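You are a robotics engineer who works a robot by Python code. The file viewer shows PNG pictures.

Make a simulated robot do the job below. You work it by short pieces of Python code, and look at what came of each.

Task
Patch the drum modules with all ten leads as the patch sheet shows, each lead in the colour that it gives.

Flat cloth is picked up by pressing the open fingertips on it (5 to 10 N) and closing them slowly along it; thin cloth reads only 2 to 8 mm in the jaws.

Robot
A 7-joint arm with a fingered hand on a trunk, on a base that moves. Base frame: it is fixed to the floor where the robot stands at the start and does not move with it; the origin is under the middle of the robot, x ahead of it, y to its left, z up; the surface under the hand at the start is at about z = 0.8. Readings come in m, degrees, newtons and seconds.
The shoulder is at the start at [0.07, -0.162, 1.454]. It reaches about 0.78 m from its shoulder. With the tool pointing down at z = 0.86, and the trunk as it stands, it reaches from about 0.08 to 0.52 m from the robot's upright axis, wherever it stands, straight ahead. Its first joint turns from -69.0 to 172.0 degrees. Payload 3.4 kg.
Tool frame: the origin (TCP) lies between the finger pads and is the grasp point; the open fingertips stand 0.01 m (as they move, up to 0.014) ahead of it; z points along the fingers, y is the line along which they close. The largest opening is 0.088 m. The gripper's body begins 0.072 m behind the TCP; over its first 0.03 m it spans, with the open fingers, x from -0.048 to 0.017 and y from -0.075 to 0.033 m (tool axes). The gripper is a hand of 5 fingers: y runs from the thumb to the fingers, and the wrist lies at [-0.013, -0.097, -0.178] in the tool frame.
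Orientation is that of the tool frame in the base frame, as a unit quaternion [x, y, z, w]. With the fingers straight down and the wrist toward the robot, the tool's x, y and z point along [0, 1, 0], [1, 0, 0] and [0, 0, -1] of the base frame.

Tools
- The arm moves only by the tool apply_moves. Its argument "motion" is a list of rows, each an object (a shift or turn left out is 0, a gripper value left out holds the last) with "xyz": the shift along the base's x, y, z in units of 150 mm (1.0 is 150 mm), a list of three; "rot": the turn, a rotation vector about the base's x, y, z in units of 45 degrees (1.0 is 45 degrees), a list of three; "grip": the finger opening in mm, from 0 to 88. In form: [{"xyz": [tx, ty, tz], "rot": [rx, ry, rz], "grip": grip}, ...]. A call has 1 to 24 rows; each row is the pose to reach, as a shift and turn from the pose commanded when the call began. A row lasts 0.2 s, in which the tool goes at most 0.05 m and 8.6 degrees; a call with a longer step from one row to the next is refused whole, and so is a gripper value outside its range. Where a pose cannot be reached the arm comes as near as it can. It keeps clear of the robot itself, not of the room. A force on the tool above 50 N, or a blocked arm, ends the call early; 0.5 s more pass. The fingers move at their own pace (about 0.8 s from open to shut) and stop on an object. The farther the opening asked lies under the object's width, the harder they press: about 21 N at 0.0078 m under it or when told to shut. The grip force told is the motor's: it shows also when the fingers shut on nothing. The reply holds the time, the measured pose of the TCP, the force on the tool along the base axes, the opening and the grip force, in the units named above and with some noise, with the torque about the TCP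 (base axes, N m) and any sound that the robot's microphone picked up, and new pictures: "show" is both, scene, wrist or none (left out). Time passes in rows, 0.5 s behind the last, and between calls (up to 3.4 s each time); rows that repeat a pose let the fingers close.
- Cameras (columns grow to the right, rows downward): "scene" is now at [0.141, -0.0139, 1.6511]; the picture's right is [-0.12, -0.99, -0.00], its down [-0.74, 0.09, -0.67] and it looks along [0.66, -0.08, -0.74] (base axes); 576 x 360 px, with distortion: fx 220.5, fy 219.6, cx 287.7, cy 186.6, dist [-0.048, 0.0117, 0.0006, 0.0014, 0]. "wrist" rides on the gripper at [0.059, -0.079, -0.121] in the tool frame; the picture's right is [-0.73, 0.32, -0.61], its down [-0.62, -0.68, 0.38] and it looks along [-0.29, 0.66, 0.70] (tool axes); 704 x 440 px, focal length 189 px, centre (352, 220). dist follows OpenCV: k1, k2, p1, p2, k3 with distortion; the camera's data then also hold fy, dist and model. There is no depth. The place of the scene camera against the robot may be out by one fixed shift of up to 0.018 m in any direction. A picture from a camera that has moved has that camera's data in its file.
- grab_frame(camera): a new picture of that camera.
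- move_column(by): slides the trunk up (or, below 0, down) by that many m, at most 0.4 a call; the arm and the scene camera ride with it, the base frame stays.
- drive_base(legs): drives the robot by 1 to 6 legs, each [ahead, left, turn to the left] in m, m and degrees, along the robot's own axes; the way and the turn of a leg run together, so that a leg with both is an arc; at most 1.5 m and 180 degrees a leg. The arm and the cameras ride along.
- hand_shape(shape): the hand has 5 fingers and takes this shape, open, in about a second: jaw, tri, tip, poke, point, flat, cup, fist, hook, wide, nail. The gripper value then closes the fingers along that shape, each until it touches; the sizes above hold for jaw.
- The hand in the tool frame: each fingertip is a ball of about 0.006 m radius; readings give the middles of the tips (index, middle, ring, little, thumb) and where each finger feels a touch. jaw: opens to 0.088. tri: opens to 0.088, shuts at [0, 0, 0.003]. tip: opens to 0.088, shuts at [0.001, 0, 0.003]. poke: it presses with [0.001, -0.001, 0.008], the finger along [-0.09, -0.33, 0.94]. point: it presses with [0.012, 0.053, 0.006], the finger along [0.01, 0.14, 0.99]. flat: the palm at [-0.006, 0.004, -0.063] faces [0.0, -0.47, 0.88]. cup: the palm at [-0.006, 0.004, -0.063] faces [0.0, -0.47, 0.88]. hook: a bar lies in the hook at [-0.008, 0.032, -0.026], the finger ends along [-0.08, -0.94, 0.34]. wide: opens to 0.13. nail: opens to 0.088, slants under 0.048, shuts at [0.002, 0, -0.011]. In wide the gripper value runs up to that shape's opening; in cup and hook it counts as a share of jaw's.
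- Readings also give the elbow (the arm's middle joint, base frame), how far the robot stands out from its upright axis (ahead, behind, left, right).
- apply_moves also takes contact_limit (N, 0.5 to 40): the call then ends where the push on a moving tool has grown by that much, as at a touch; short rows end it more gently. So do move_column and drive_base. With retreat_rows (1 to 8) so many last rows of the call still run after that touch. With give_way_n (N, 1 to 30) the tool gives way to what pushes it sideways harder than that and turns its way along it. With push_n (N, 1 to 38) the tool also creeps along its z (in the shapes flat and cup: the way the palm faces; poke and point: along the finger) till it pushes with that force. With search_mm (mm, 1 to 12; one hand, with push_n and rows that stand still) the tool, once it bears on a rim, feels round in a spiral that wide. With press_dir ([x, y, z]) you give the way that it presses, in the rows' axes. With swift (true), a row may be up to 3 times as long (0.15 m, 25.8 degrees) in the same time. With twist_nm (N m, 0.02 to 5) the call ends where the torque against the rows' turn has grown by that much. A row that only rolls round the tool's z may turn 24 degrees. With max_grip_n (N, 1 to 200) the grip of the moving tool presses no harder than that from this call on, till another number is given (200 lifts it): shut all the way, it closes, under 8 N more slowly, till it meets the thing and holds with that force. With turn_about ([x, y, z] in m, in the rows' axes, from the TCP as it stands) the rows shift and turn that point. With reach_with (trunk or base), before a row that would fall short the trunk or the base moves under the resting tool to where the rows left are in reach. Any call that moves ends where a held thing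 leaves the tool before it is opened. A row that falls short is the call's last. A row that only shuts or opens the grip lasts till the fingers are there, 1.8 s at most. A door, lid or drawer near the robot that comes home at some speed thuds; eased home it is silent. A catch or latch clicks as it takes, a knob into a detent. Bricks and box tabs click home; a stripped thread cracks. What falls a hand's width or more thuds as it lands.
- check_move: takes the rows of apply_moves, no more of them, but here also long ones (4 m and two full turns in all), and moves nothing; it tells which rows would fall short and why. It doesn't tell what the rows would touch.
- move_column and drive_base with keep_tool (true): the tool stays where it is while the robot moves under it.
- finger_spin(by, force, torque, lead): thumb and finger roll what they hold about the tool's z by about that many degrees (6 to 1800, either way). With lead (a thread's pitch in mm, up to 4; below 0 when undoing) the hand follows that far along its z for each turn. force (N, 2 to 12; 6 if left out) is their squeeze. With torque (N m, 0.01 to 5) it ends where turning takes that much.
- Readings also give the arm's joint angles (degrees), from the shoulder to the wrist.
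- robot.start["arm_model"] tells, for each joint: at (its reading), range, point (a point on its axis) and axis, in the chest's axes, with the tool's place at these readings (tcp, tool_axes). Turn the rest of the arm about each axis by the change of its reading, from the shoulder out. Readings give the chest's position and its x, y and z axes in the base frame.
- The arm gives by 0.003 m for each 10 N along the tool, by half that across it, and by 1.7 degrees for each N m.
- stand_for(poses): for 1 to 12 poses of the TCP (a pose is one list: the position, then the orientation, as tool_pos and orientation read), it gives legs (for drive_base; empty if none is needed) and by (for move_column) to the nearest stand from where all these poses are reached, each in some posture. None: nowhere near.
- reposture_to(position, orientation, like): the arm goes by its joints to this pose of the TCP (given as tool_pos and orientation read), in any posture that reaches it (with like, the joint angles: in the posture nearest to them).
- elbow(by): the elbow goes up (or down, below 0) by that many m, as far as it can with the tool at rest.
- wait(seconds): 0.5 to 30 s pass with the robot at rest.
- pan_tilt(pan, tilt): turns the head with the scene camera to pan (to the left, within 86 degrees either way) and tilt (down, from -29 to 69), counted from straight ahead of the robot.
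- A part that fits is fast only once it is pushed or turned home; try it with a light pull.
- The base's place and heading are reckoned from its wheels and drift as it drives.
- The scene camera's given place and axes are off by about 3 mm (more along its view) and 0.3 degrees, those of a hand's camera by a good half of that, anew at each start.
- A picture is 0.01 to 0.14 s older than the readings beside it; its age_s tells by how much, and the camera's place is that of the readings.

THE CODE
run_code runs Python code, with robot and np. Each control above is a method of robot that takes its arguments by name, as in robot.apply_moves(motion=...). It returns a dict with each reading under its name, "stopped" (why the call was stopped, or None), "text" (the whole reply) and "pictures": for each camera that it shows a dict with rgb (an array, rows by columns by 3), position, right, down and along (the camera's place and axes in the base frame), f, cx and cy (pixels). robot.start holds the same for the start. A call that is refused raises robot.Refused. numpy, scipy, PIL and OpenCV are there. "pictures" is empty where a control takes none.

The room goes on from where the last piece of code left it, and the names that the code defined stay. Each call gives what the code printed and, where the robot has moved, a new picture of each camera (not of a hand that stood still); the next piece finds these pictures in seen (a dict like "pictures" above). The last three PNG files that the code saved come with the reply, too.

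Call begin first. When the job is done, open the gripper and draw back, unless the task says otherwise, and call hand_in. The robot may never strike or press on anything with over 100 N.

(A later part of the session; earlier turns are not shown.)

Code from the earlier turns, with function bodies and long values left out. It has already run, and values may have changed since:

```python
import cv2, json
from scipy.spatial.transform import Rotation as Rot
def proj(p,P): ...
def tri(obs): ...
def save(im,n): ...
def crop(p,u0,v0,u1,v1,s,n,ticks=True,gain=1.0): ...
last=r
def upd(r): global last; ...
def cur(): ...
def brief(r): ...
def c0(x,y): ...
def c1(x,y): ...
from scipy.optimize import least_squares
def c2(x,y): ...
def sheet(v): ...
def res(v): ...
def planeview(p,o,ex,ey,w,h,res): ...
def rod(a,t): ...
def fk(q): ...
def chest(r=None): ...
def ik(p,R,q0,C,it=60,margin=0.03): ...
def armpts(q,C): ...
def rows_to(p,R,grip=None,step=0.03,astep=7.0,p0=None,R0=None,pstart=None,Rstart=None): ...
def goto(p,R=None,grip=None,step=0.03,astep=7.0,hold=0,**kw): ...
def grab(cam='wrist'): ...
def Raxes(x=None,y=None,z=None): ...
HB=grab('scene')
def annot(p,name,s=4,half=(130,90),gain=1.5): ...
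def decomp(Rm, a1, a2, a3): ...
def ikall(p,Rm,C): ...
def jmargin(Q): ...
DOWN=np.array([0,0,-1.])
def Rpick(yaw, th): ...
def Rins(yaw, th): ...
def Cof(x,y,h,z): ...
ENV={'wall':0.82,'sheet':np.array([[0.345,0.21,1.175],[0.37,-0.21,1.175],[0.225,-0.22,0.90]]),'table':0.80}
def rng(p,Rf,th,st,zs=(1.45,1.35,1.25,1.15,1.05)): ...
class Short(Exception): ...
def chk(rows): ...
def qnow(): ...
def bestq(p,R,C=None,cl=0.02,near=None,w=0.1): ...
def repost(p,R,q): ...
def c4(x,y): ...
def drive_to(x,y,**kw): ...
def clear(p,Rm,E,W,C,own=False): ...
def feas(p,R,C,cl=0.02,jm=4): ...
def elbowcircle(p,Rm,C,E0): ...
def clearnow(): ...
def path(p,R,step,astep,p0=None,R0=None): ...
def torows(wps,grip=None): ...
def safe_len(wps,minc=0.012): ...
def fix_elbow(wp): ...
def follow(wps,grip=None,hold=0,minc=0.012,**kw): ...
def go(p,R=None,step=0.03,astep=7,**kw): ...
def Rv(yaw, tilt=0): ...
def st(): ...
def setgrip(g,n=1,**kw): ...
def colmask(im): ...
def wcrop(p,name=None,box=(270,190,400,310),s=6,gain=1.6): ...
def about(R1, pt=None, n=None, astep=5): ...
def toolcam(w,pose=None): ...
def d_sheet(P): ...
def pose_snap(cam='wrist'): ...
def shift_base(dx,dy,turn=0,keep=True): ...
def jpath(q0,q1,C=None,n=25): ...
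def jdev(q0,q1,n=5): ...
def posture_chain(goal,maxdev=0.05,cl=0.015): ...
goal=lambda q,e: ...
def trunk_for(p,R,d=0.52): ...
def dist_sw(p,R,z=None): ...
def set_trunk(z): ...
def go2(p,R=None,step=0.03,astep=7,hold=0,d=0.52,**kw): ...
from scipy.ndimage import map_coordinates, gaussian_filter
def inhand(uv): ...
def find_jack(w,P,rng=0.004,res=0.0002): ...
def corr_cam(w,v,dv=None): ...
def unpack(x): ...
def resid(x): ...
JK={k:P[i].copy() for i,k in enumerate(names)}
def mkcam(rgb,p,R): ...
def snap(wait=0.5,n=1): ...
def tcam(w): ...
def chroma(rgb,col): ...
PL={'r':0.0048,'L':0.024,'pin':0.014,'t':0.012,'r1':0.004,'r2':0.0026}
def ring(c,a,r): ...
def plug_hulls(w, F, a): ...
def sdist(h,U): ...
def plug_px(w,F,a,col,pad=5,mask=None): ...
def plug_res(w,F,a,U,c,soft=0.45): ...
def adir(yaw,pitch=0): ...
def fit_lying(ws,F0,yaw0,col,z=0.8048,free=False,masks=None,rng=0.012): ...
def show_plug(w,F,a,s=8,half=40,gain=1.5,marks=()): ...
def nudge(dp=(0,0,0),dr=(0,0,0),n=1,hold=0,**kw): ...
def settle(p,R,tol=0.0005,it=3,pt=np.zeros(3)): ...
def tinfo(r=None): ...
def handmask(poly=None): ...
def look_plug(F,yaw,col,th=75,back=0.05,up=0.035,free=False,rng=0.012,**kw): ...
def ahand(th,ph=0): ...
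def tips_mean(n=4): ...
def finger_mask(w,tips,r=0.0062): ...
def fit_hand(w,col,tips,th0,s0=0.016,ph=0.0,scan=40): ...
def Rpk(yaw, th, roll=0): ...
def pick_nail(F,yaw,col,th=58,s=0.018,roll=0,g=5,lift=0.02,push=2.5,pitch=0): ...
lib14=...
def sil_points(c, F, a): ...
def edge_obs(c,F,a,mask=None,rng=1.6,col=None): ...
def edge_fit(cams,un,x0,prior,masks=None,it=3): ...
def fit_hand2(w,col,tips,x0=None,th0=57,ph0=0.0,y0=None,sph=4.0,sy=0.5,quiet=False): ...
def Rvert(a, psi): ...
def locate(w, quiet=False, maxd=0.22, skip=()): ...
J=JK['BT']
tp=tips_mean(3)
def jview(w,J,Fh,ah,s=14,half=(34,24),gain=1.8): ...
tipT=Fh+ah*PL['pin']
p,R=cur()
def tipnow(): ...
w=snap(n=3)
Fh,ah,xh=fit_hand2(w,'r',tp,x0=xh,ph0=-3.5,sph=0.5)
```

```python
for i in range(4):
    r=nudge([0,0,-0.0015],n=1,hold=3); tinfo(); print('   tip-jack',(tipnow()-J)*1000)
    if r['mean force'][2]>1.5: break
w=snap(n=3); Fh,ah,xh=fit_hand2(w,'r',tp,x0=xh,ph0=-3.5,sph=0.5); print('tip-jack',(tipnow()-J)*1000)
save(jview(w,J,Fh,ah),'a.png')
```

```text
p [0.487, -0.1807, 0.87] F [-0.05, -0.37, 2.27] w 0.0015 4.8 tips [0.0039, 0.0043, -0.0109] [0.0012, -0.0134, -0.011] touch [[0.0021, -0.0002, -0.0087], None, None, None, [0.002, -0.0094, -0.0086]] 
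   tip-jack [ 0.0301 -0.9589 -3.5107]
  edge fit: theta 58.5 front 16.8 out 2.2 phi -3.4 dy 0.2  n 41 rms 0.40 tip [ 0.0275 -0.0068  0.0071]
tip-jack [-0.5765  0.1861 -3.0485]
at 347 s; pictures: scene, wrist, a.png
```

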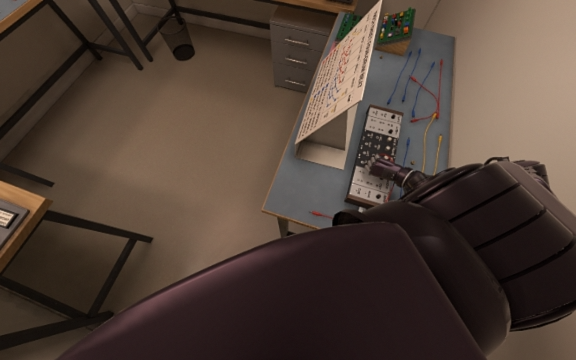

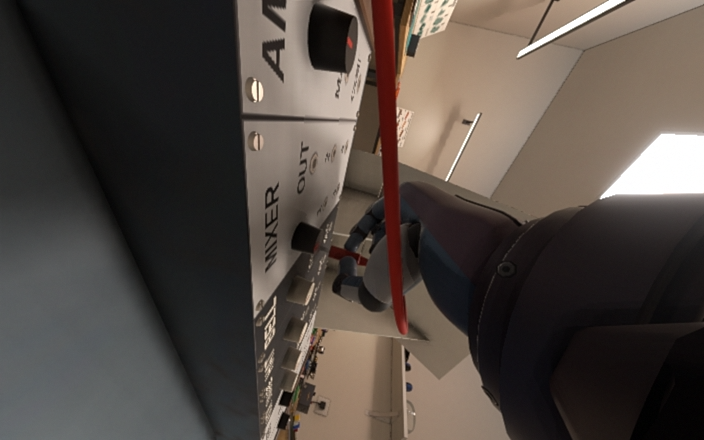

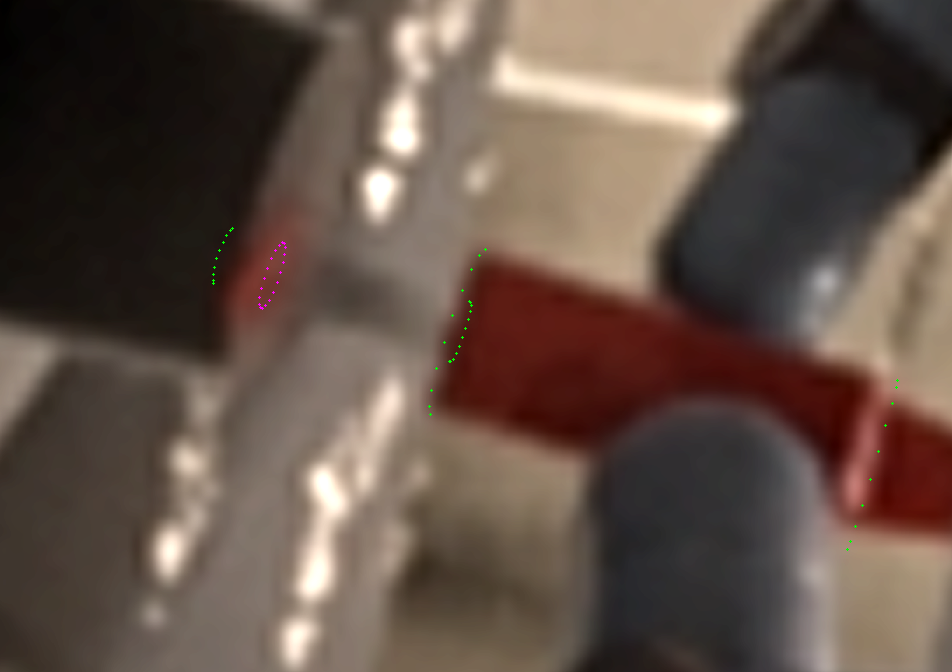

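```python
r=nudge([0,0,0.0008],hold=2); tinfo()
p,R=cur(); R2=Rot.from_euler('z',16,degrees=True)*R
r=follow(about(R2,pt=Fh,astep=3),hold=2); tinfo(); st()
w=snap(n=3); Fh,ah,xh=fit_hand2(w,'r',tp,x0=xh,ph0=-3.5,sph=0.5); sh=locate(w); print('tip-jack',(tipnow()-J)*1000)
save(jview(w,J,Fh,ah),'a.png')
```

```text
p [0.4876, -0.1796, 0.8699] F [0.6, -0.36, 0.46] w 0.0015 3.0 tips [0.0036, 0.0044, -0.0104] [0.0024, -0.014, -0.0111] touch [[0.0014, -0.0009, -0.0085], None, None, None, [0.0019, -0.0087, -0.0089]] 
  p [0.4857, -0.1821, 0.8715] F [0.31, -0.02, 0.12] w 0.0015 3.0 tips [0.0036, 0.0044, -0.0104] [0.0024, -0.014, -0.0111] touch [[0.0015, -0.0007, -0.0082], None, None, None, [0.0011, -0.0083, -0.0089]] 
t 350.0 p [0.4857, -0.1821, 0.8715] F [-0.4, -0.1, -0.1] grip 0.0015 3.0 J [4.7, 57.7, -71.6, 37.2, -148.5, -69.8, 141.8] elb [0.6087, -0.3704, 1.1912] chest z 1.3779 clr 0.090 
  edge fit: theta 66.0 front 17.6 out 2.9 phi -3.6 dy -0.0  n 45 rms 0.41 tip [ 0.0301 -0.0072  0.0045]
tip-jack [ 1.9671 -1.5758 -2.4151]
at 351 s; pictures: scene, wrist, a.png
```

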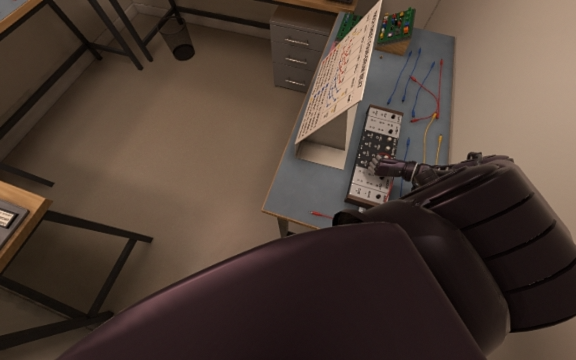

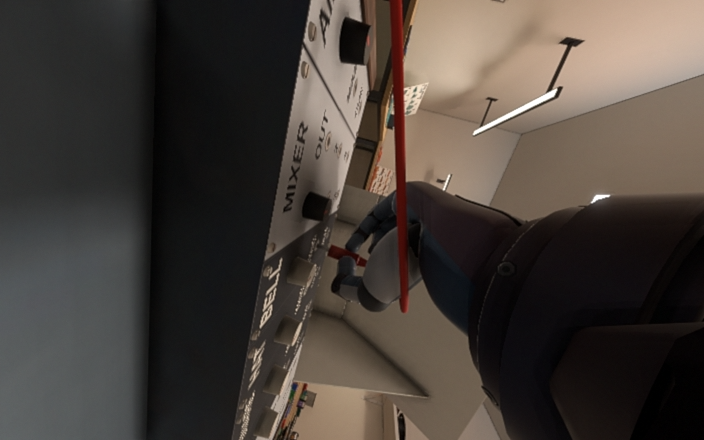

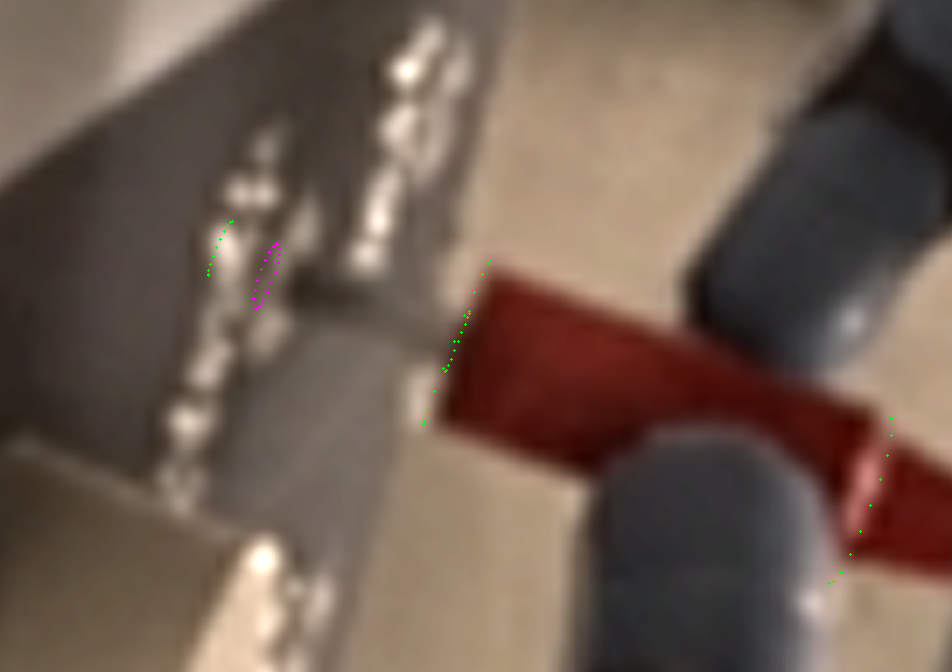

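```python
p,R=cur(); ax=R.apply(ah); print('axis',ax)
d=np.r_[ax[:2],0]*0.027; print(d)
r=nudge(d*0.9,n=3,hold=2); tinfo()
w=snap(n=3); Fh,ah,xh=fit_hand2(w,'r',tp,x0=xh,ph0=-3.5,sph=0.5); print('axis',cur()[1].apply(ah),'tip-jack',(tipnow()-J)*1000)
i1=jview(w,J,Fh,ah,s=11)
r=upd(robot.apply_moves(motion=[{'grip':0}]*4,max_grip_n=12)); tinfo()
for i in range(5):
    r=nudge([0,0,-0.0012],n=1,hold=3); tinfo(); print('   tip-jack',(tipnow()-J)*1000)
    if r['mean force'][2]>3.5: break
w=snap(n=3); Fh,ah,xh=fit_hand2(w,'r',tp,x0=xh,ph0=-3.5,sph=0.5); print('axis',cur()[1].apply(ah),'tip-jack',(tipnow()-J)*1000)
save(np.hstack([i1,jview(w,J,Fh,ah,s=11)]),'a.png')
```

```text
axis [ 0.0726 -0.103  -0.992 ]
[ 0.002  -0.0028  0.    ]
  p [0.4872, -0.1842, 0.8713] F [0.17, 0.05, -0.44] w 0.0015 2.7 tips [0.0036, 0.0044, -0.0104] [0.0024, -0.014, -0.0111] touch [[0.0025, -0.0002, -0.0081], None, None, None, [0.0027, -0.0089, -0.0087]] 
  edge fit: theta 61.8 front 17.8 out 2.8 phi -3.6 dy -0.0  n 45 rms 0.43 tip [ 0.029  -0.0072  0.0066]
axis [ 0.0308 -0.0432 -0.9986] tip-jack [ 2.0903 -2.0005 -2.7533]
  p [0.4872, -0.1843, 0.8712] F [0.1, -0.2, 0.07] w 0.0008 5.3 tips [0.0036, 0.0044, -0.0104] [0.0024, -0.014, -0.0111] touch [[0.0004, 0.0005, -0.0078], None, None, None, [0.0023, -0.0092, -0.0077]] 
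  p [0.4875, -0.1831, 0.8695] F [0.06, -0.23, 1.12] w 0.0006 6.1 tips [0.0036, 0.0044, -0.0104] [0.0016, -0.0122, -0.0113] touch [[0.0023, 0.0002, -0.0075], None, None, None, [0.0023, -0.0084, -0.0077]] 
   tip-jack [ 2.3903 -0.8005 -4.5533]
  p [0.4889, -0.1845, 0.8689] F [0.26, 0.25, 2.38] w 0.0002 11.9 tips [0.0024, 0.0032, -0.0093] [0.0016, -0.0122, -0.0113] touch [[0.0008, -0.0002, -0.0065], None, None, None, [0.0026, -0.0096, -0.0073]] 
   tip-jack [ 3.7903 -2.2005 -5.1533]
  p [0.4864, -0.1832, 0.8671] F [0.44, 0.48, 1.4] w 0.0002 5.1 tips [0.0046, 0.0033, -0.0096] [0.0016, -0.0122, -0.0113] touch [[0.0026, -0.0007, -0.0074], None, None, None, [0.0032, -0.009, -0.0071]] 
   tip-jack [ 1.2903 -0.9005 -6.9533]
  p [0.4859, -0.1858, 0.8655] F [0.58, -0.13, 1.98] w 0.0007 8.8 tips [0.0088, 0.0038, -0.0104] [0.002, -0.0142, -0.0111] touch [[0.0105, -0.0023, -0.0047], None, None, None, [0.0028, -0.0099, -0.0056]] 
   tip-jack [ 0.7903 -3.5005 -8.5533]
  p [0.4879, -0.1848, 0.8657] F [0.84, -1.78, 2.38] w 0.0002 12.4 tips [0.0039, 0.0032, -0.0093] [0.0027, -0.0131, -0.0116] touch [[-0.0001, 0.0, -0.005], None, None, None, [0.0011, -0.0098, -0.0047]] 
   tip-jack [ 2.8335 -2.5338 -8.3331]
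  edge fit: theta 66.5 front 17.9 out 5.7 phi -3.4 dy 0.2  n 42 rms 0.51 tip [ 0.0294 -0.0069  0.007 ]
axis [ 0.0776 -0.1108 -0.9908] tip-jack [ 2.5468 -2.4405 -8.8622]
at 359 s; pictures: scene, wrist, a.png
```

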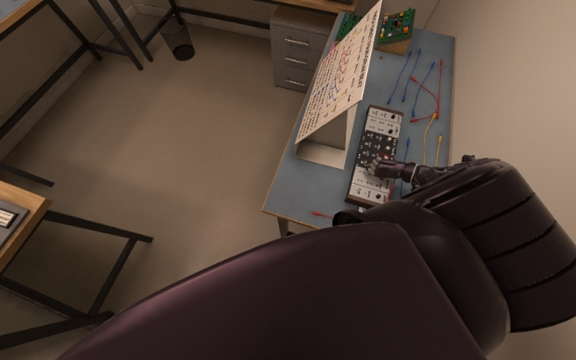

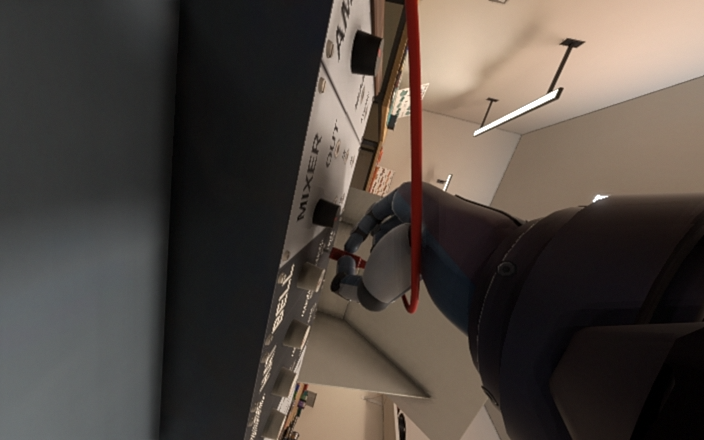

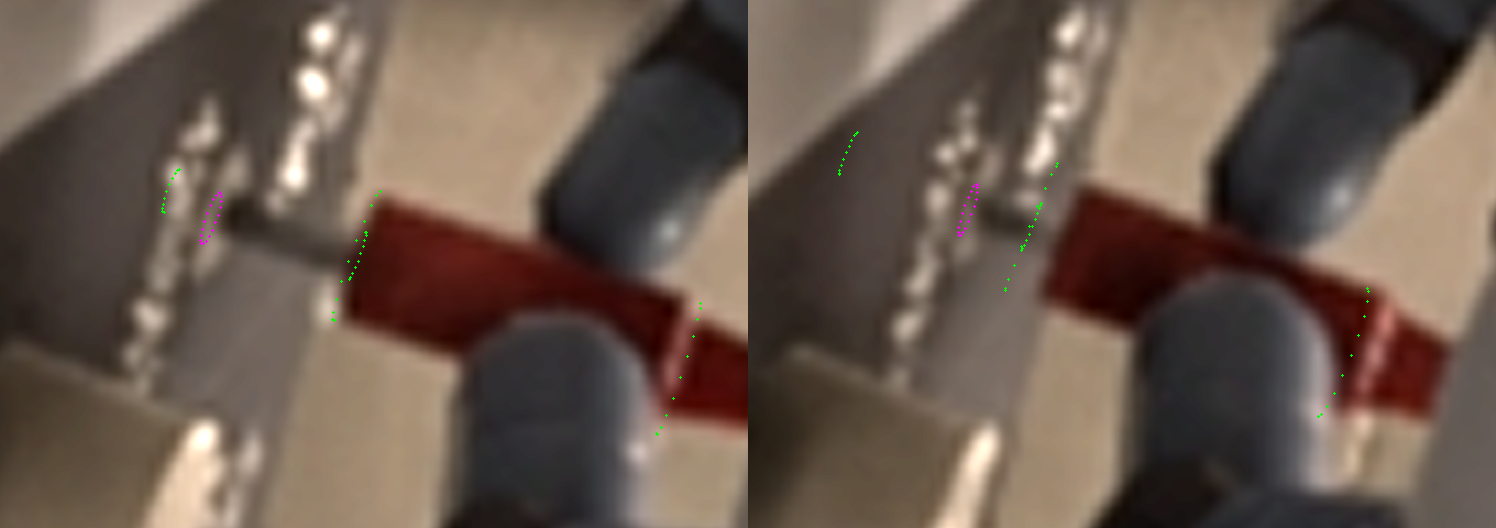

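```python
nudge([0,0,0.0007]); setgrip(22); tinfo()
p,R=cur(); aa=adir(126)
go2(p-aa*0.015+[0,0,0.012],R,step=0.01); w=snap(n=2); i1=show_plug(w,J+[0,0,0.007],DOWN,s=8,half=40)
upd(robot.hand_shape(shape='tip')) if False else None
go2(J+[0,0,0.05]-adir(110)*0.035,Rins(110,30)); w2=snap(n=2); i2=show_plug(w2,J+[0,0,0.007],DOWN,s=8,half=40); locate(w2,skip=['BT'])
save(np.hstack([i1,i2]),'a.png'); st()
```

```text
p [0.4858, -0.1838, 0.8661] F [0.44, -0.31, 0.33] w 0.0227 0.0 tips [0.0019, 0.0169, -0.0097] [0.0018, -0.0181, -0.012] touch None 
  panel shift [ 0.24  0.66 -0.14] n 6 res 0.01
t 371.7 p [0.5079, -0.2187, 0.8965] F [-1.3, 0.1, -0.4] grip 0.0223 0.1 J [9.3, 69.4, -83.2, 63.8, -141.8, -38.1, 157.4] elb [0.6291, -0.3466, 1.3052] chest z 1.4379 clr 0.106
at 373 s; pictures: scene, wrist, a.png
```

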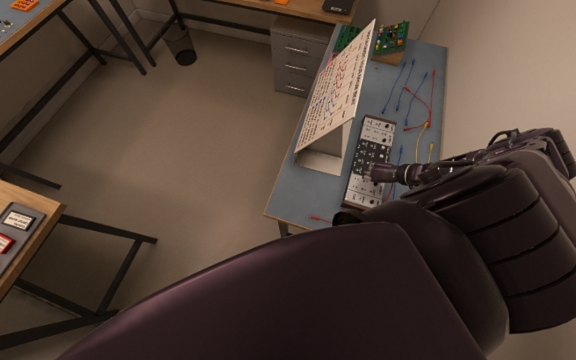

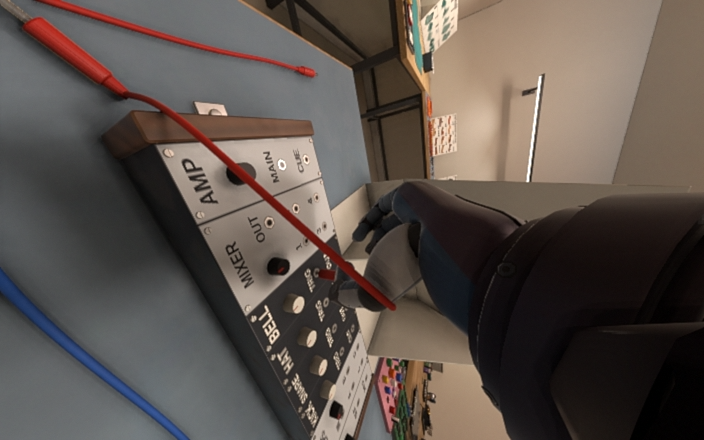

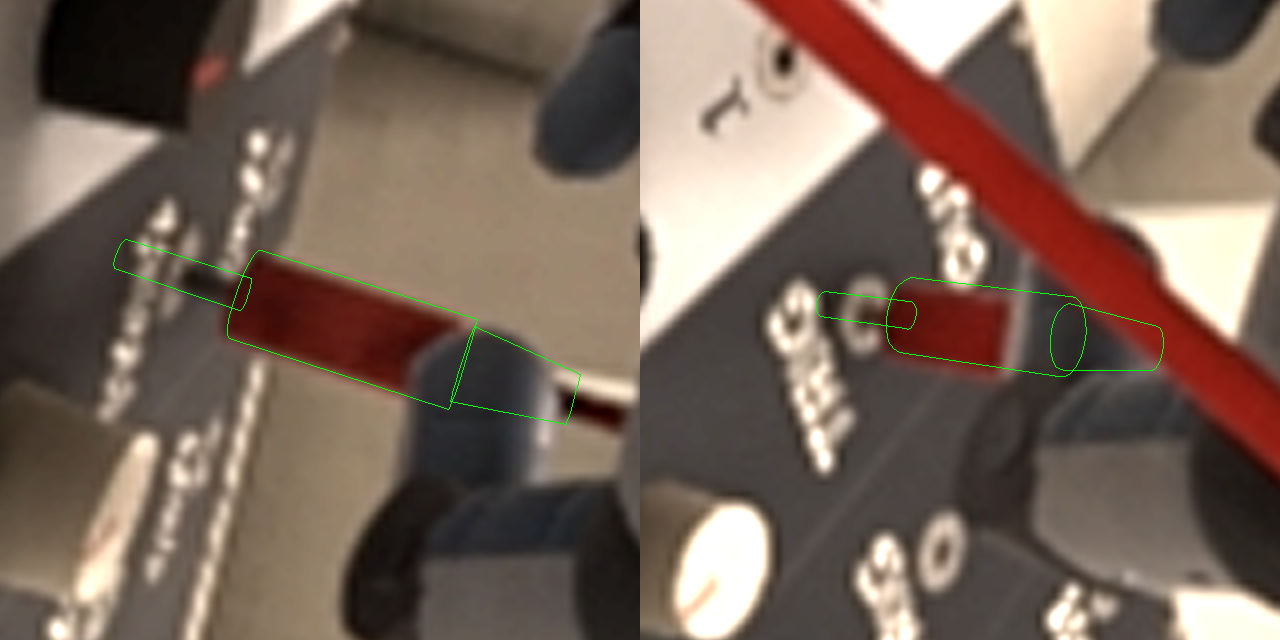

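```python
NAILC=np.array([0.0025,-0.003,-0.0105])
R=Rins(110,35); c=J+[0,0.0005,0.0055+0.019]
go2(c-R.apply(NAILC)-adir(110)*0.022+[0,0,0.004],R,step=0.015)
go2(c-R.apply(NAILC),R,step=0.008); print(settle(c-R.apply(NAILC),R,tol=0.0005)); tinfo()
w=snap(n=2); i1=show_plug(w,J+[0,0,0.0055],DOWN,s=8,half=40,marks=[cur()[0]+cur()[1].apply(t) for t in w['tips'][[0,4]]]); locate(w,skip=['BT'])
r=upd(robot.apply_moves(motion=[{'grip':0}]*5,max_grip_n=15)); tinfo()
w=snap(n=2); i2=show_plug(w,J+[0,0,0.0055],DOWN,s=8,half=40); tinfo()
save(np.hstack([i1,i2]),'a.png')
```

```text
[ 0.0004 -0.0013  0.0012]
  p [0.4889, -0.18, 0.8639] F [-0.8, -0.6, -0.2] w 0.0224 0.0 tips [0.0019, 0.0169, -0.0097] [0.0005, -0.0181, -0.0125] touch [None, [-0.0072, -0.003, -0.0228], None, None, None] 
  panel shift [-1.16 -0.32 -0.69] n 7 res 0.08
  p [0.4889, -0.1803, 0.864] F [-0.77, -0.37, 0.34] w 0.0016 6.5 tips [0.003, 0.0035, -0.0099] [0.0022, -0.0144, -0.0108] touch [[0.0042, -0.0002, -0.0086], None, None, None, [0.0031, -0.0098, -0.0117]] 
  p [0.4889, -0.1802, 0.864] F [-0.79, -0.48, 1.1] w 0.0016 7.1 tips [0.003, 0.0035, -0.0099] [0.0022, -0.0144, -0.0108] touch [[0.0045, 0.0002, -0.0079], None, None, None, [0.0019, -0.0101, -0.0128]]
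at 392 s; pictures: scene, wrist, a.png
```

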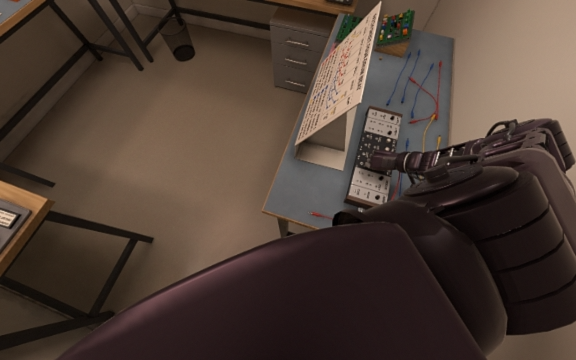

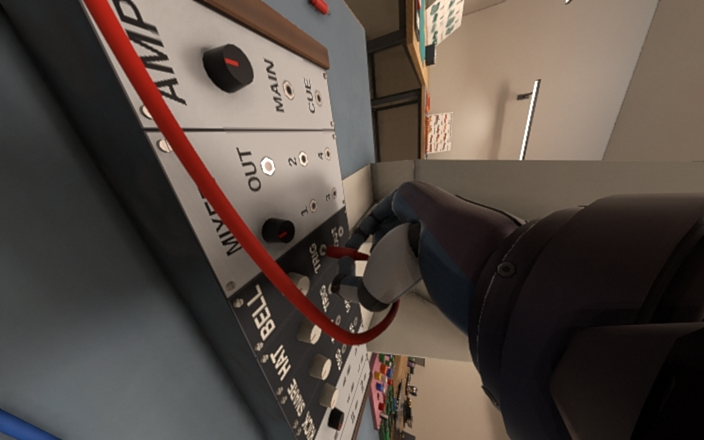

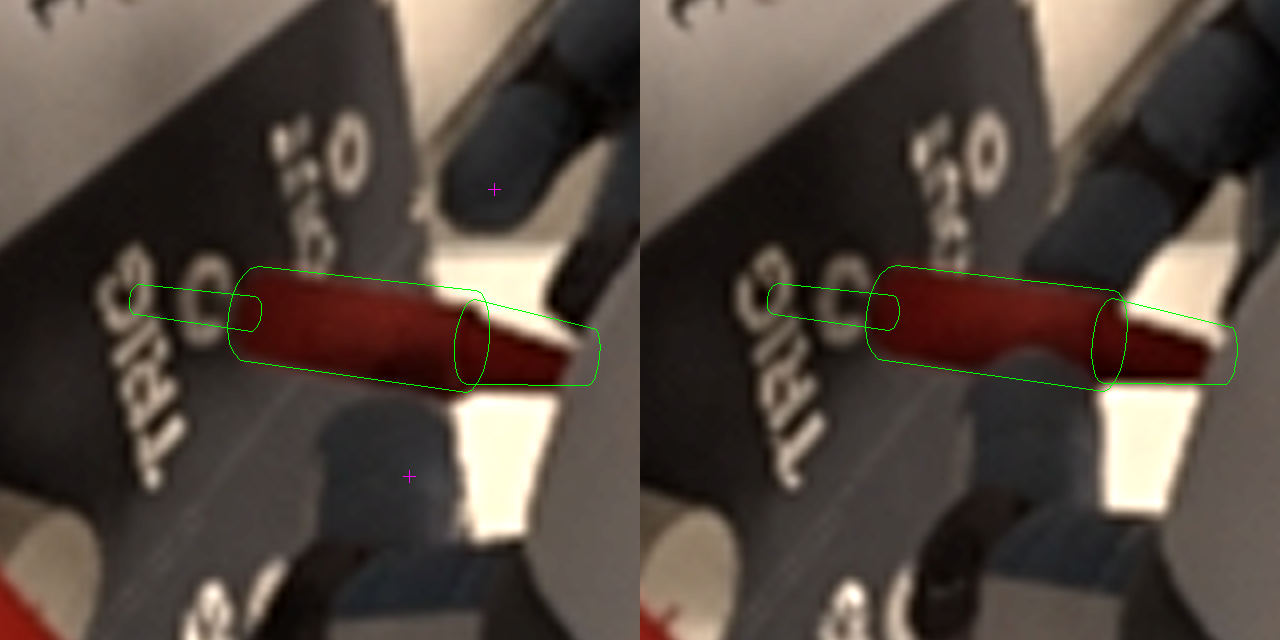

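```python
z0=cur()[0][2]
for i in range(9):
    r=nudge([0,0,-0.001],n=1,hold=2); tinfo(); 
    ex=[l for l in r['text'].split('\n') if 'sound' in l or 'click' in l or 'hear' in l]
    if ex: print(ex)
    if r.get('mean force',r['force'])[2]>9: break
w=snap(n=2); save(show_plug(w,J+[0,0,0.0],DOWN,s=10,half=40),'a.png')
```

```text
p [0.4884, -0.1798, 0.8634] F [-2.1, -0.73, 2.97] w 0.0018 15.1 tips [0.0026, 0.0025, -0.0095] [0.0012, -0.0132, -0.0119] touch [[0.0041, -0.0001, -0.0069], None, None, None, [0.0025, -0.0102, -0.0123]] 
  p [0.4887, -0.1804, 0.8634] F [-2.34, -1.14, 3.9] w 0.0018 15.1 tips [0.0033, 0.0037, -0.0103] [0.0012, -0.0132, -0.0119] touch [[0.0051, 0.0002, -0.0069], None, None, None, [0.002, -0.0096, -0.012]] 
  p [0.488, -0.1807, 0.8629] F [-2.41, -0.79, 5.04] w 0.0018 14.5 tips [0.0029, 0.0029, -0.0095] [0.0012, -0.0132, -0.0119] touch [[0.0053, -0.0004, -0.0072], None, None, None, [0.0015, -0.01, -0.0109]] 
  p [0.4893, -0.1811, 0.8623] F [-2.42, -0.12, 5.08] w 0.0018 15.0 tips [0.0029, 0.0029, -0.0095] [0.0014, -0.0132, -0.0126] touch [[0.0051, -0.0003, -0.0076], None, None, None, [0.0025, -0.0098, -0.0115]] 
  p [0.4895, -0.1811, 0.862] F [-3.57, 0.04, 6.18] w 0.0019 14.7 tips [0.0029, 0.0029, -0.0095] [0.0014, -0.0132, -0.0126] touch [[0.0046, 0.0, -0.0082], None, None, None, [0.0022, -0.009, -0.0128]] 
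  p [0.4874, -0.18, 0.8607] F [-2.62, 0.61, 7.66] w 0.002 15.3 tips [0.0029, 0.0029, -0.0095] [0.0014, -0.0132, -0.0126] touch [[0.0052, 0.0005, -0.0074], None, None, None, [0.0011, -0.0098, -0.0124]] 
  p [0.4875, -0.1795, 0.8603] F [-3.33, -0.6, 8.14] w 0.002 15.3 tips [0.0029, 0.0029, -0.0095] [0.0014, -0.0132, -0.0126] touch [[0.0049, 0.0001, -0.0082], None, None, None, [0.0009, -0.0084, -0.0122]] 
  p [0.4876, -0.1796, 0.8602] F [-3.89, -0.99, 9.11] w 0.002 14.4 tips [0.0029, 0.0029, -0.0095] [0.0014, -0.0132, -0.0126] touch [[0.0047, 0.0003, -0.0087], None, None, None, [0.0004, -0.0096, -0.0115]]
at 399 s; pictures: scene, wrist, a.png
```

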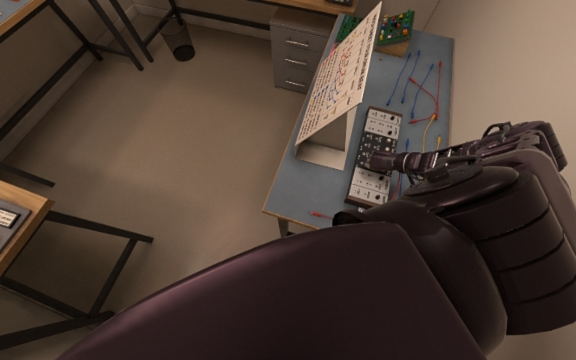

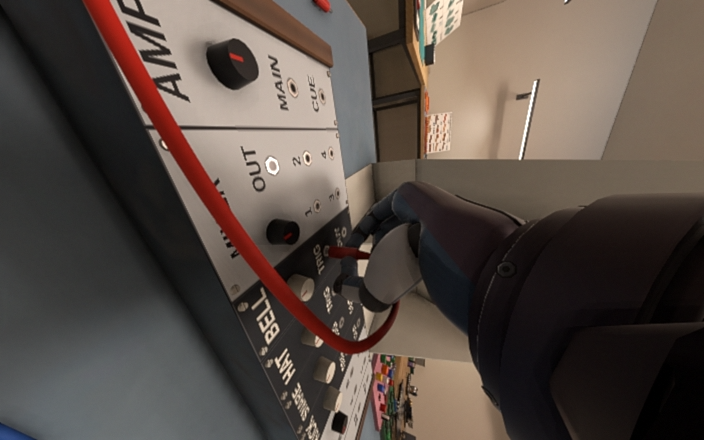

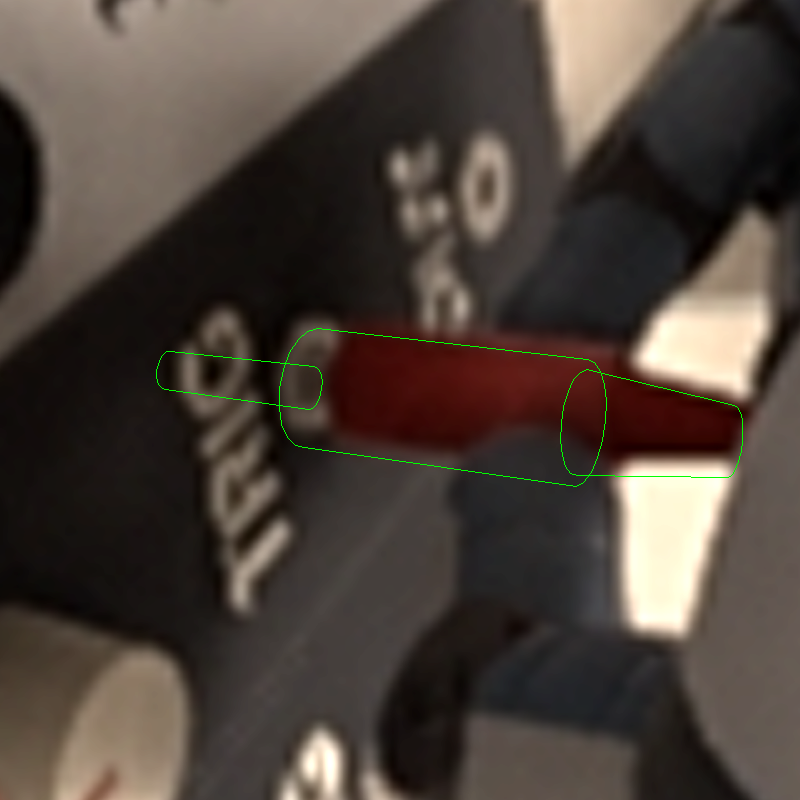

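```python
def sounds(r): return [l for l in r['text'].split('\n') if any(k in l.lower() for k in ('sound','click','hear','thud'))]
for i in range(8):
    Fm=np.array(last.get('mean force',last['force'])); d=np.clip(Fm[:2]*0.0004,-0.0012,0.0012)
    dz=-0.0008 if (np.hypot(*Fm[:2])<1.5 and Fm[2]<10) else 0
    r=nudge([d[0],d[1],dz],n=1,hold=3); tinfo(); print('    torque',r['wrist_torque'],sounds(r))
w=snap(n=2); save(show_plug(w,J+[0,0,0.0],DOWN,s=10,half=40),'a.png')
```

```text
p [0.4876, -0.1802, 0.8599] F [-2.73, -1.38, 8.65] w 0.002 15.1 tips [0.0029, 0.0029, -0.0095] [0.0014, -0.0132, -0.0126] touch [[0.0046, -0.0001, -0.0078], None, None, None, [0.0008, -0.0082, -0.0118]] 
    torque [-0.08, 0.0, -0.02] []
  p [0.4867, -0.1799, 0.8583] F [-0.28, -0.5, 7.77] w 0.002 14.3 tips [0.0038, 0.0035, -0.0104] [0.0014, -0.0132, -0.0126] touch [[0.0052, 0.0001, -0.0094], None, None, None, [0.0023, -0.0088, -0.0124]] 
    torque [-0.07, -0.04, -0.01] []
  p [0.4867, -0.1802, 0.8581] F [-0.8, 0.45, 8.63] w 0.002 14.9 tips [0.0039, 0.0028, -0.0115] [0.0003, -0.0126, -0.0118] touch [[0.0049, 0.0004, -0.0089], None, None, None, [0.002, -0.0087, -0.0121]] 
    torque [-0.04, -0.07, -0.02] []
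  p [0.4873, -0.1802, 0.8567] F [-1.13, 0.09, 6.95] w 0.0018 15.2 tips [0.0039, 0.0028, -0.0115] [0.0003, -0.0126, -0.0118] touch [[0.0043, 0.0002, -0.0092], None, None, None, [0.0016, -0.0081, -0.0117]] 
    torque [-0.03, -0.03, -0.01] []
  p [0.4872, -0.1801, 0.8566] F [-0.62, -0.58, 6.55] w 0.0018 15.0 tips [0.0039, 0.0028, -0.0115] [0.0003, -0.0126, -0.0118] touch [[0.005, 0.0002, -0.0089], None, None, None, [0.0015, -0.0089, -0.012]] 
    torque [-0.08, -0.03, 0.0] []
  p [0.487, -0.1803, 0.8565] F [-0.67, 0.43, 7.19] w 0.0018 15.3 tips [0.0039, 0.0028, -0.0115] [0.0003, -0.0126, -0.0118] touch [[0.0045, 0.0002, -0.0087], None, None, None, [0.0017, -0.0094, -0.012]] 
    torque [-0.07, -0.07, 0.02] ['heard: snap']
  p [0.4873, -0.1805, 0.8562] F [0.21, 0.25, 7.28] w 0.0017 15.1 tips [0.0039, 0.0028, -0.0115] [0.0003, -0.0126, -0.0118] touch [[0.0052, -0.0002, -0.0092], None, None, None, [0.0005, -0.0093, -0.0123]] 
    torque [-0.08, -0.08, 0.01] []
  p [0.4873, -0.1806, 0.856] F [-0.06, 1.02, 9.53] w 0.0017 15.2 tips [0.0039, 0.0028, -0.0115] [0.0003, -0.0126, -0.0118] touch [[0.0046, -0.0002, -0.009], None, None, None, [0.0014, -0.009, -0.0124]] 
    torque [-0.12, -0.06, 0.02] []
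at 406 s; pictures: scene, wrist, a.png
```

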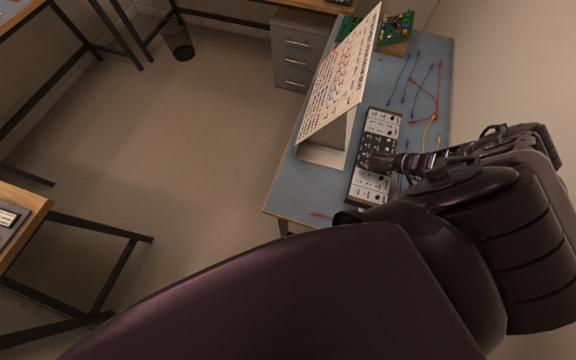

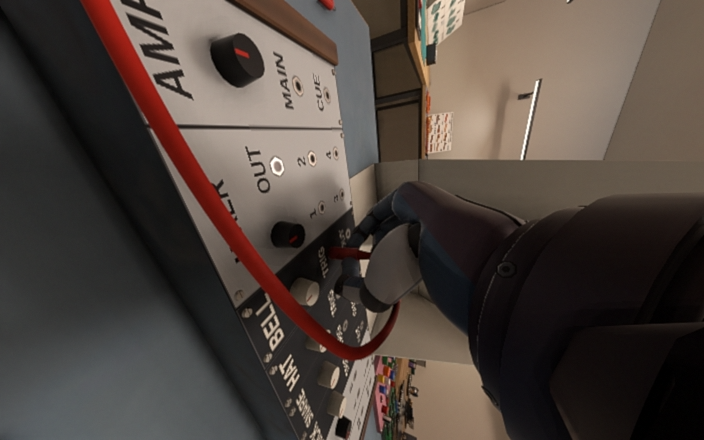

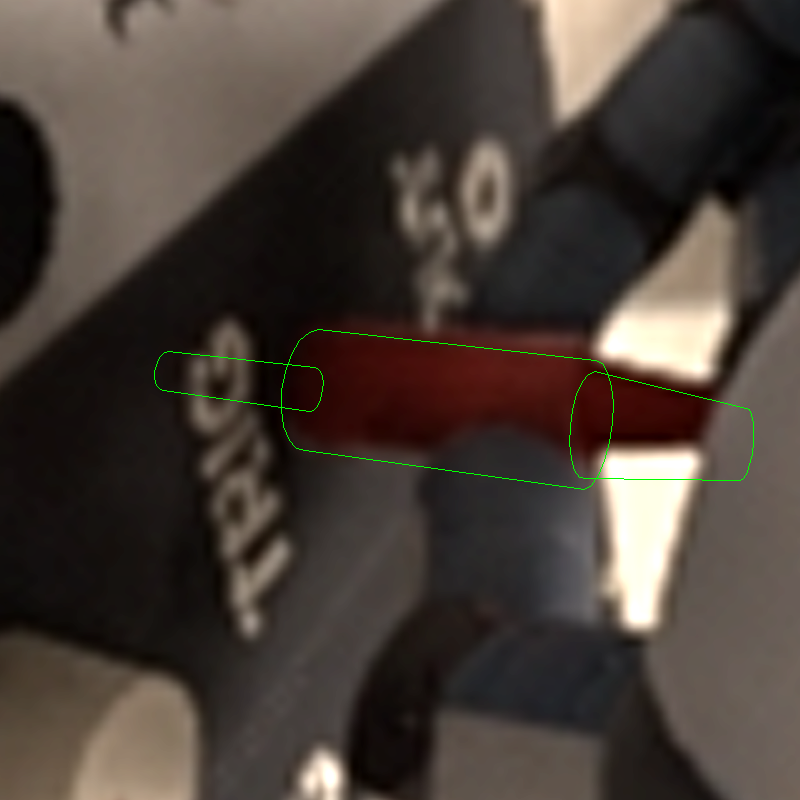

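```python
wh=w
nudge([0,0,0.004],n=2); setgrip(20); tinfo()
p,R=cur(); go2(p-adir(110)*0.02+[0,0,0.02],R,step=0.01); w=snap(n=2); i1=show_plug(w,J,DOWN,s=8,half=40)
go2([0.55,-0.25,0.97],Rv(110,0)); wo=snap()
CAPS=[((0.003,0.004,-0.010),(0.005,0.017,-0.014),0.0058),((0.005,0.017,-0.014),(0.008,0.029,-0.030),0.0065),((0.008,0.029,-0.030),(0.012,0.022,-0.062),0.0075),
((0.002,-0.013,-0.011),(0.002,-0.029,-0.015),0.0062),((0.002,-0.029,-0.015),(0.003,-0.040,-0.043),0.008),((0.003,-0.040,-0.043),(0.009,-0.035,-0.07),0.011)]
def drawcaps(c,im,u0,v0,s,T=lambda q:np.array(q)):
    for a,b,r_ in CAPS:
        for q in (a,b):
            Q=T(q); uv=proj(c,Q)[0]; rad=c['f']*r_/((Q-c['position'])@c['along']); cv2.circle(im,(int((uv[0]-u0)*s),int((uv[1]-v0)*s)),int(rad*s),(0,255,0),1)
im=crop(wh,310,190,438,318,5,None,gain=2.2,ticks=False); drawcaps(tcam(wh),im,310,190,5)
pB_,RB_=np.array([0.0593,0.0216,1.4628]),Rot.from_quat([0.613,0.353,0.353,-0.612])
im2=crop(HB,245,165,325,245,8,None,gain=1.8,ticks=False); drawcaps(HB,im2,245,165,8,lambda q:pB_+RB_.apply(q))
save(np.hstack([i1,im,im2]),'a.png')
```

```text
p [0.4867, -0.1803, 0.8547] F [0.69, 0.24, 2.15] w 0.021 0.2 tips [0.0024, 0.0166, -0.0102] [0.0014, -0.0186, -0.0104] touch [None, None, None, None, [0.0015, -0.0109, -0.0121]]
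at 416 s; pictures: scene, wrist, a.png
```

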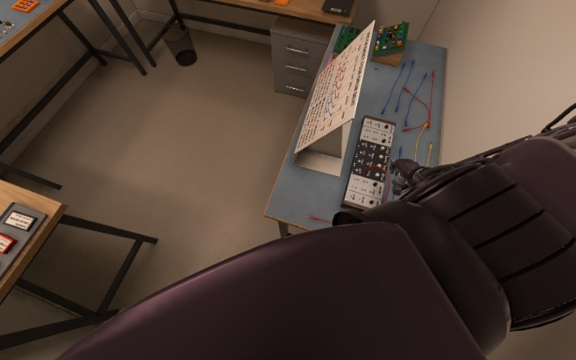

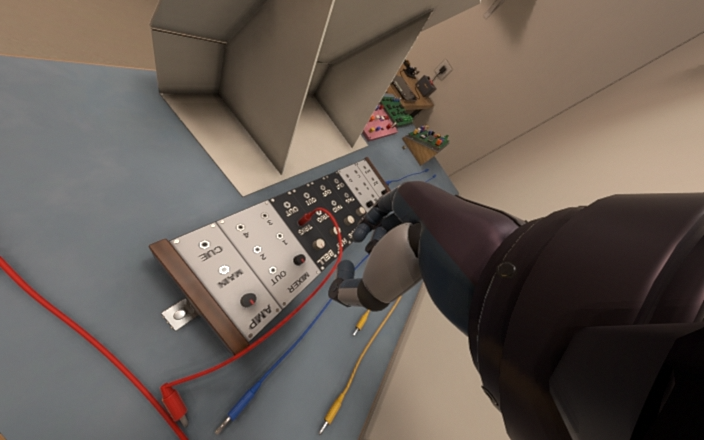

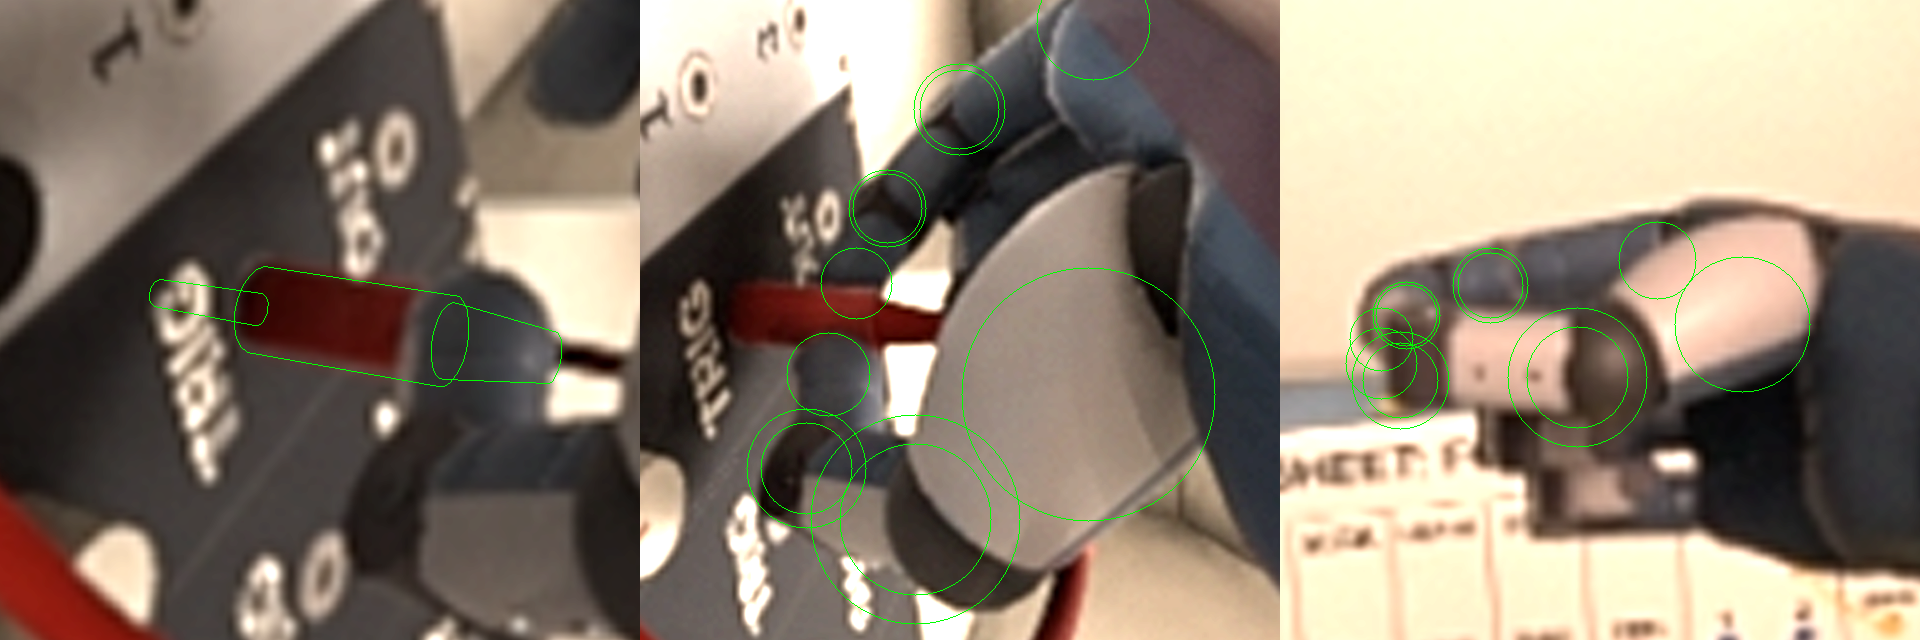

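```python
lib15=r'''
KNOBS=np.array([[0.5335-0.012*y,y] for y in (0.0497,-0.0243,-0.0631,-0.1041,-0.1452,-0.1863,-0.2248,-0.299)])
def hand_spheres(op=0.0):
    # nail shape; op = extra opening of each finger
    I=[(0.003,0.004+op,-0.010,0.0056),(0.005,0.017+op*0.9,-0.014,0.006),(0.008,0.029+op*0.6,-0.030,0.0065),(0.012,0.022,-0.062,0.008)]
    T=[(0.002,-0.013-op,-0.011,0.006),(0.002,-0.029-op*0.9,-0.015,0.0065),(0.002,-0.040-op*0.5,-0.043,0.008),(0.012,-0.030,-0.070,0.011),(0.008,-0.04,-0.09,0.014)]
    M=[(-0.008,-0.003,-0.040,0.006),(-0.008,0.006,-0.030,0.006),(-0.007,0.026,-0.034,0.007)]
    Rg=[(-0.021,-0.006,-0.046,0.006),(-0.022,0.005,-0.032,0.006),(-0.022,0.026,-0.036,0.007)]
    L=[(-0.031,-0.007,-0.052,0.006),(-0.035,0.003,-0.040,0.006),(-0.038,0.02,-0.042,0.007),(-0.038,0.012,-0.07,0.009),(-0.035,-0.04,-0.105,0.013)]
    P=[(0.012,0.022,-0.062,0.008),(0.008,-0.005,-0.085,0.013),(0.0,-0.04,-0.11,0.02)]
    Cm=[(0.025,-0.07,-0.135,0.006),(0.066,-0.087,-0.131,0.006)]
    out=[]
    for ch in (I,T,M,Rg,L,P,Cm):
        ch=np.array(ch)
        for a,b in zip(ch[:-1],ch[1:]):
            n=max(2,int(np.linalg.norm((b-a)[:3])/0.004)); out+=list(np.linspace(a,b,n))
    out+=[(0.064,-0.088,-0.13,0.019),(-0.013,-0.06,-0.128,0.04),(-0.013,-0.097,-0.178,0.05)]
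    return np.array(out)
def cyl_dist(P,c,r,z0,z1):
    dh=np.hypot(P[:,0]-c[0],P[:,1]-c[1])-r; dz=np.maximum(P[:,2]-z1,z0-P[:,2])
    return np.where((dh>0)&(dz>0),np.hypot(dh,dz),np.maximum(dh,dz))
ZP=0.8453
def hand_clear(p,R,plugs,op=0.0,knobs=True,detail=False):
    S=hand_spheres(op); P=p+R.apply(S[:,:3]); out={}
    for k,c in plugs.items():
        out[k]=(np.minimum(cyl_dist(P,c,0.0048,0.8,ZP+0.024),cyl_dist(P,c,0.003,0.8,ZP+0.036))-S[:,3]).min()
    if knobs:
        out['knob']=min((cyl_dist(P,c,0.0075,0.8,ZP+0.013)-S[:,3]).min() for c in KNOBS)
        lo=np.array([0.438,-0.336,0.7]); hi=np.array([0.575,0.088,ZP+0.003])
        out['case']=(np.linalg.norm(P-np.clip(P,lo,hi),axis=1)-S[:,3]).min()
        out['sheet']=(d_sheet(P)-S[:,3]).min(); out['wall']=(ENV['wall']-P[:,0]-S[:,3]).min()
    if detail: return out
    k=min(out,key=out.get); return out[k],k
'''
exec(lib15); open('lib15.py','w').write(lib15)
psis=list(range(30,226,15))
offs={'R34':(0,-0.034),'R41':(0,-0.041),'L34':(0,0.034),'L41':(0,0.041),'F':(-0.034,0),'Bk':(0.033,0),'FR':(-0.034,-0.039),'FL':(-0.034,0.039),'BR':(0.034,-0.039),'BL':(0.034,0.039),'RR':(0,-0.075),'BRR':(0.034,-0.08)}
for tau,hp,op in ((57,0.025,0.005),(35,0.018,0.004),(20,0.018,0.004)):
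    print('tau',tau,'   ',' '.join('%4d'%p for p in psis))
    for k,o in offs.items():
        row=[]
        for psi in psis:
            R=Rins(psi,tau); p=np.array([0,0,ZP+hp])-R.apply(NAILC); row.append(hand_clear(p,R,{k:o},op,knobs=False)[0]*1000)
        print('%-10s'%k,' '.join('%4.0f'%min(x,30) for x in row))
```

```text
tau 57       30   45   60   75   90  105  120  135  150  165  180  195  210  225
R34          -4    3   10   13   12   11    4   -1   -6   -4   -0    5   11   16
R41          -5    1    5   12   13    7   -1   -6   -8   -0    5   10   16   22
L34          11   16   19   22   26   23   19   15    9    2   -5   -8   -4    3
L41          16   22   26   29   30   29   25   21   14    6    1   -4   -5    1
F             4   -1   -6   -4   -0    5   11   16   19   22   26   23   19   15
Bk           18   14    8    2   -5   -9   -4    4   11   13   12   11    4   -0
FR            5   11    5   -1   -3    1    5   12   19   24   30   30   30   30
FL            9   16   21   27   30   30   30   30   30   30   27   20   13   10
BR           13   10    2   -1    0    3    9    8    2   -3   -1    2    9   16
BL           30   30   30   30   30   24   16   11    6   -1   -0    1    5   11
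RR           18   13    7   10   12   12   12   18   24   27   30   30   30   30
BRR          30   30   27   16   13   18   19   22   25   30   30   30   30   30
tau 35       30   45   60   75   90  105  120  135  150  165  180  195  210  225
R34          -3    6   12   18   20   12    5   -2   -6   -6   -1    5   11   15
R41          -3    5   11   17   19   12    5   -2   -7   -2    5   11   15   19
L34          11   15   18   20   22   22   19   14    8    0   -6   -9   -3    6
L41          15   19   24   26   28   29   25   20   12    5   -0   -6   -3    5
F             5   -2   -6   -6   -1    5   11   15   18   20   22   22   19   14
Bk           18   13    7   -0   -7   -9   -2    6   12   18   19   12    5   -1
FR           16   22   17   10    5    3    5   11   18   20   25   30   30   30
FL            8   15   19   23   28   30   30   30   30   30   26   19   13    8
BR           13    8    2    4    8   13   19   19   13    7    4    4    8   15
BL           30   30   30   30   30   22   16   11    5    2    6   11   16   22
RR           23   23   23   27   30   29   25   25   27   28   30   30   30   30
BRR          30   30   30   30   30   30   30   30   30   30   30   30   30   30
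tau 20       30   45   60   75   90  105  120  135  150  165  180  195  210  225
R34           2   10   18   23   25   18   11    4   -4   -7   -2    2    7    8
R41           3   13   20   26   28   21   13    5   -2   -4    4    7    9   11
L34           7    8   10   12   14   18   19   14    7   -1   -7   -7    2   10
L41           9   11   15   18   20   23   25   19   11    4   -1   -3    3   13
F            11    4   -4   -7   -2    2    7    8   10   12   14   18   19   14
Bk           18   13    6   -1   -8   -7    2   10   18   22   24   18   11    4
FR           28   30   28   21   14    8    6   10   15   15   17   22   25   27
FL            7   14   15   15   19   23   26   28   30   30   25   18   12    6
BR           12    6    6   12   19   25   30   30   24   17   11    7    7   14
BL           25   27   29   30   29   21   15    9    5    8   15   22   28   30
RR           29   30   30   30   30   30   30   30   30   29   30   30   30   30
BRR          30   30   30   30   30   30   30   30   30   30   30   30   30   30
at 416 s; pictures: none, as the robot has not moved
```

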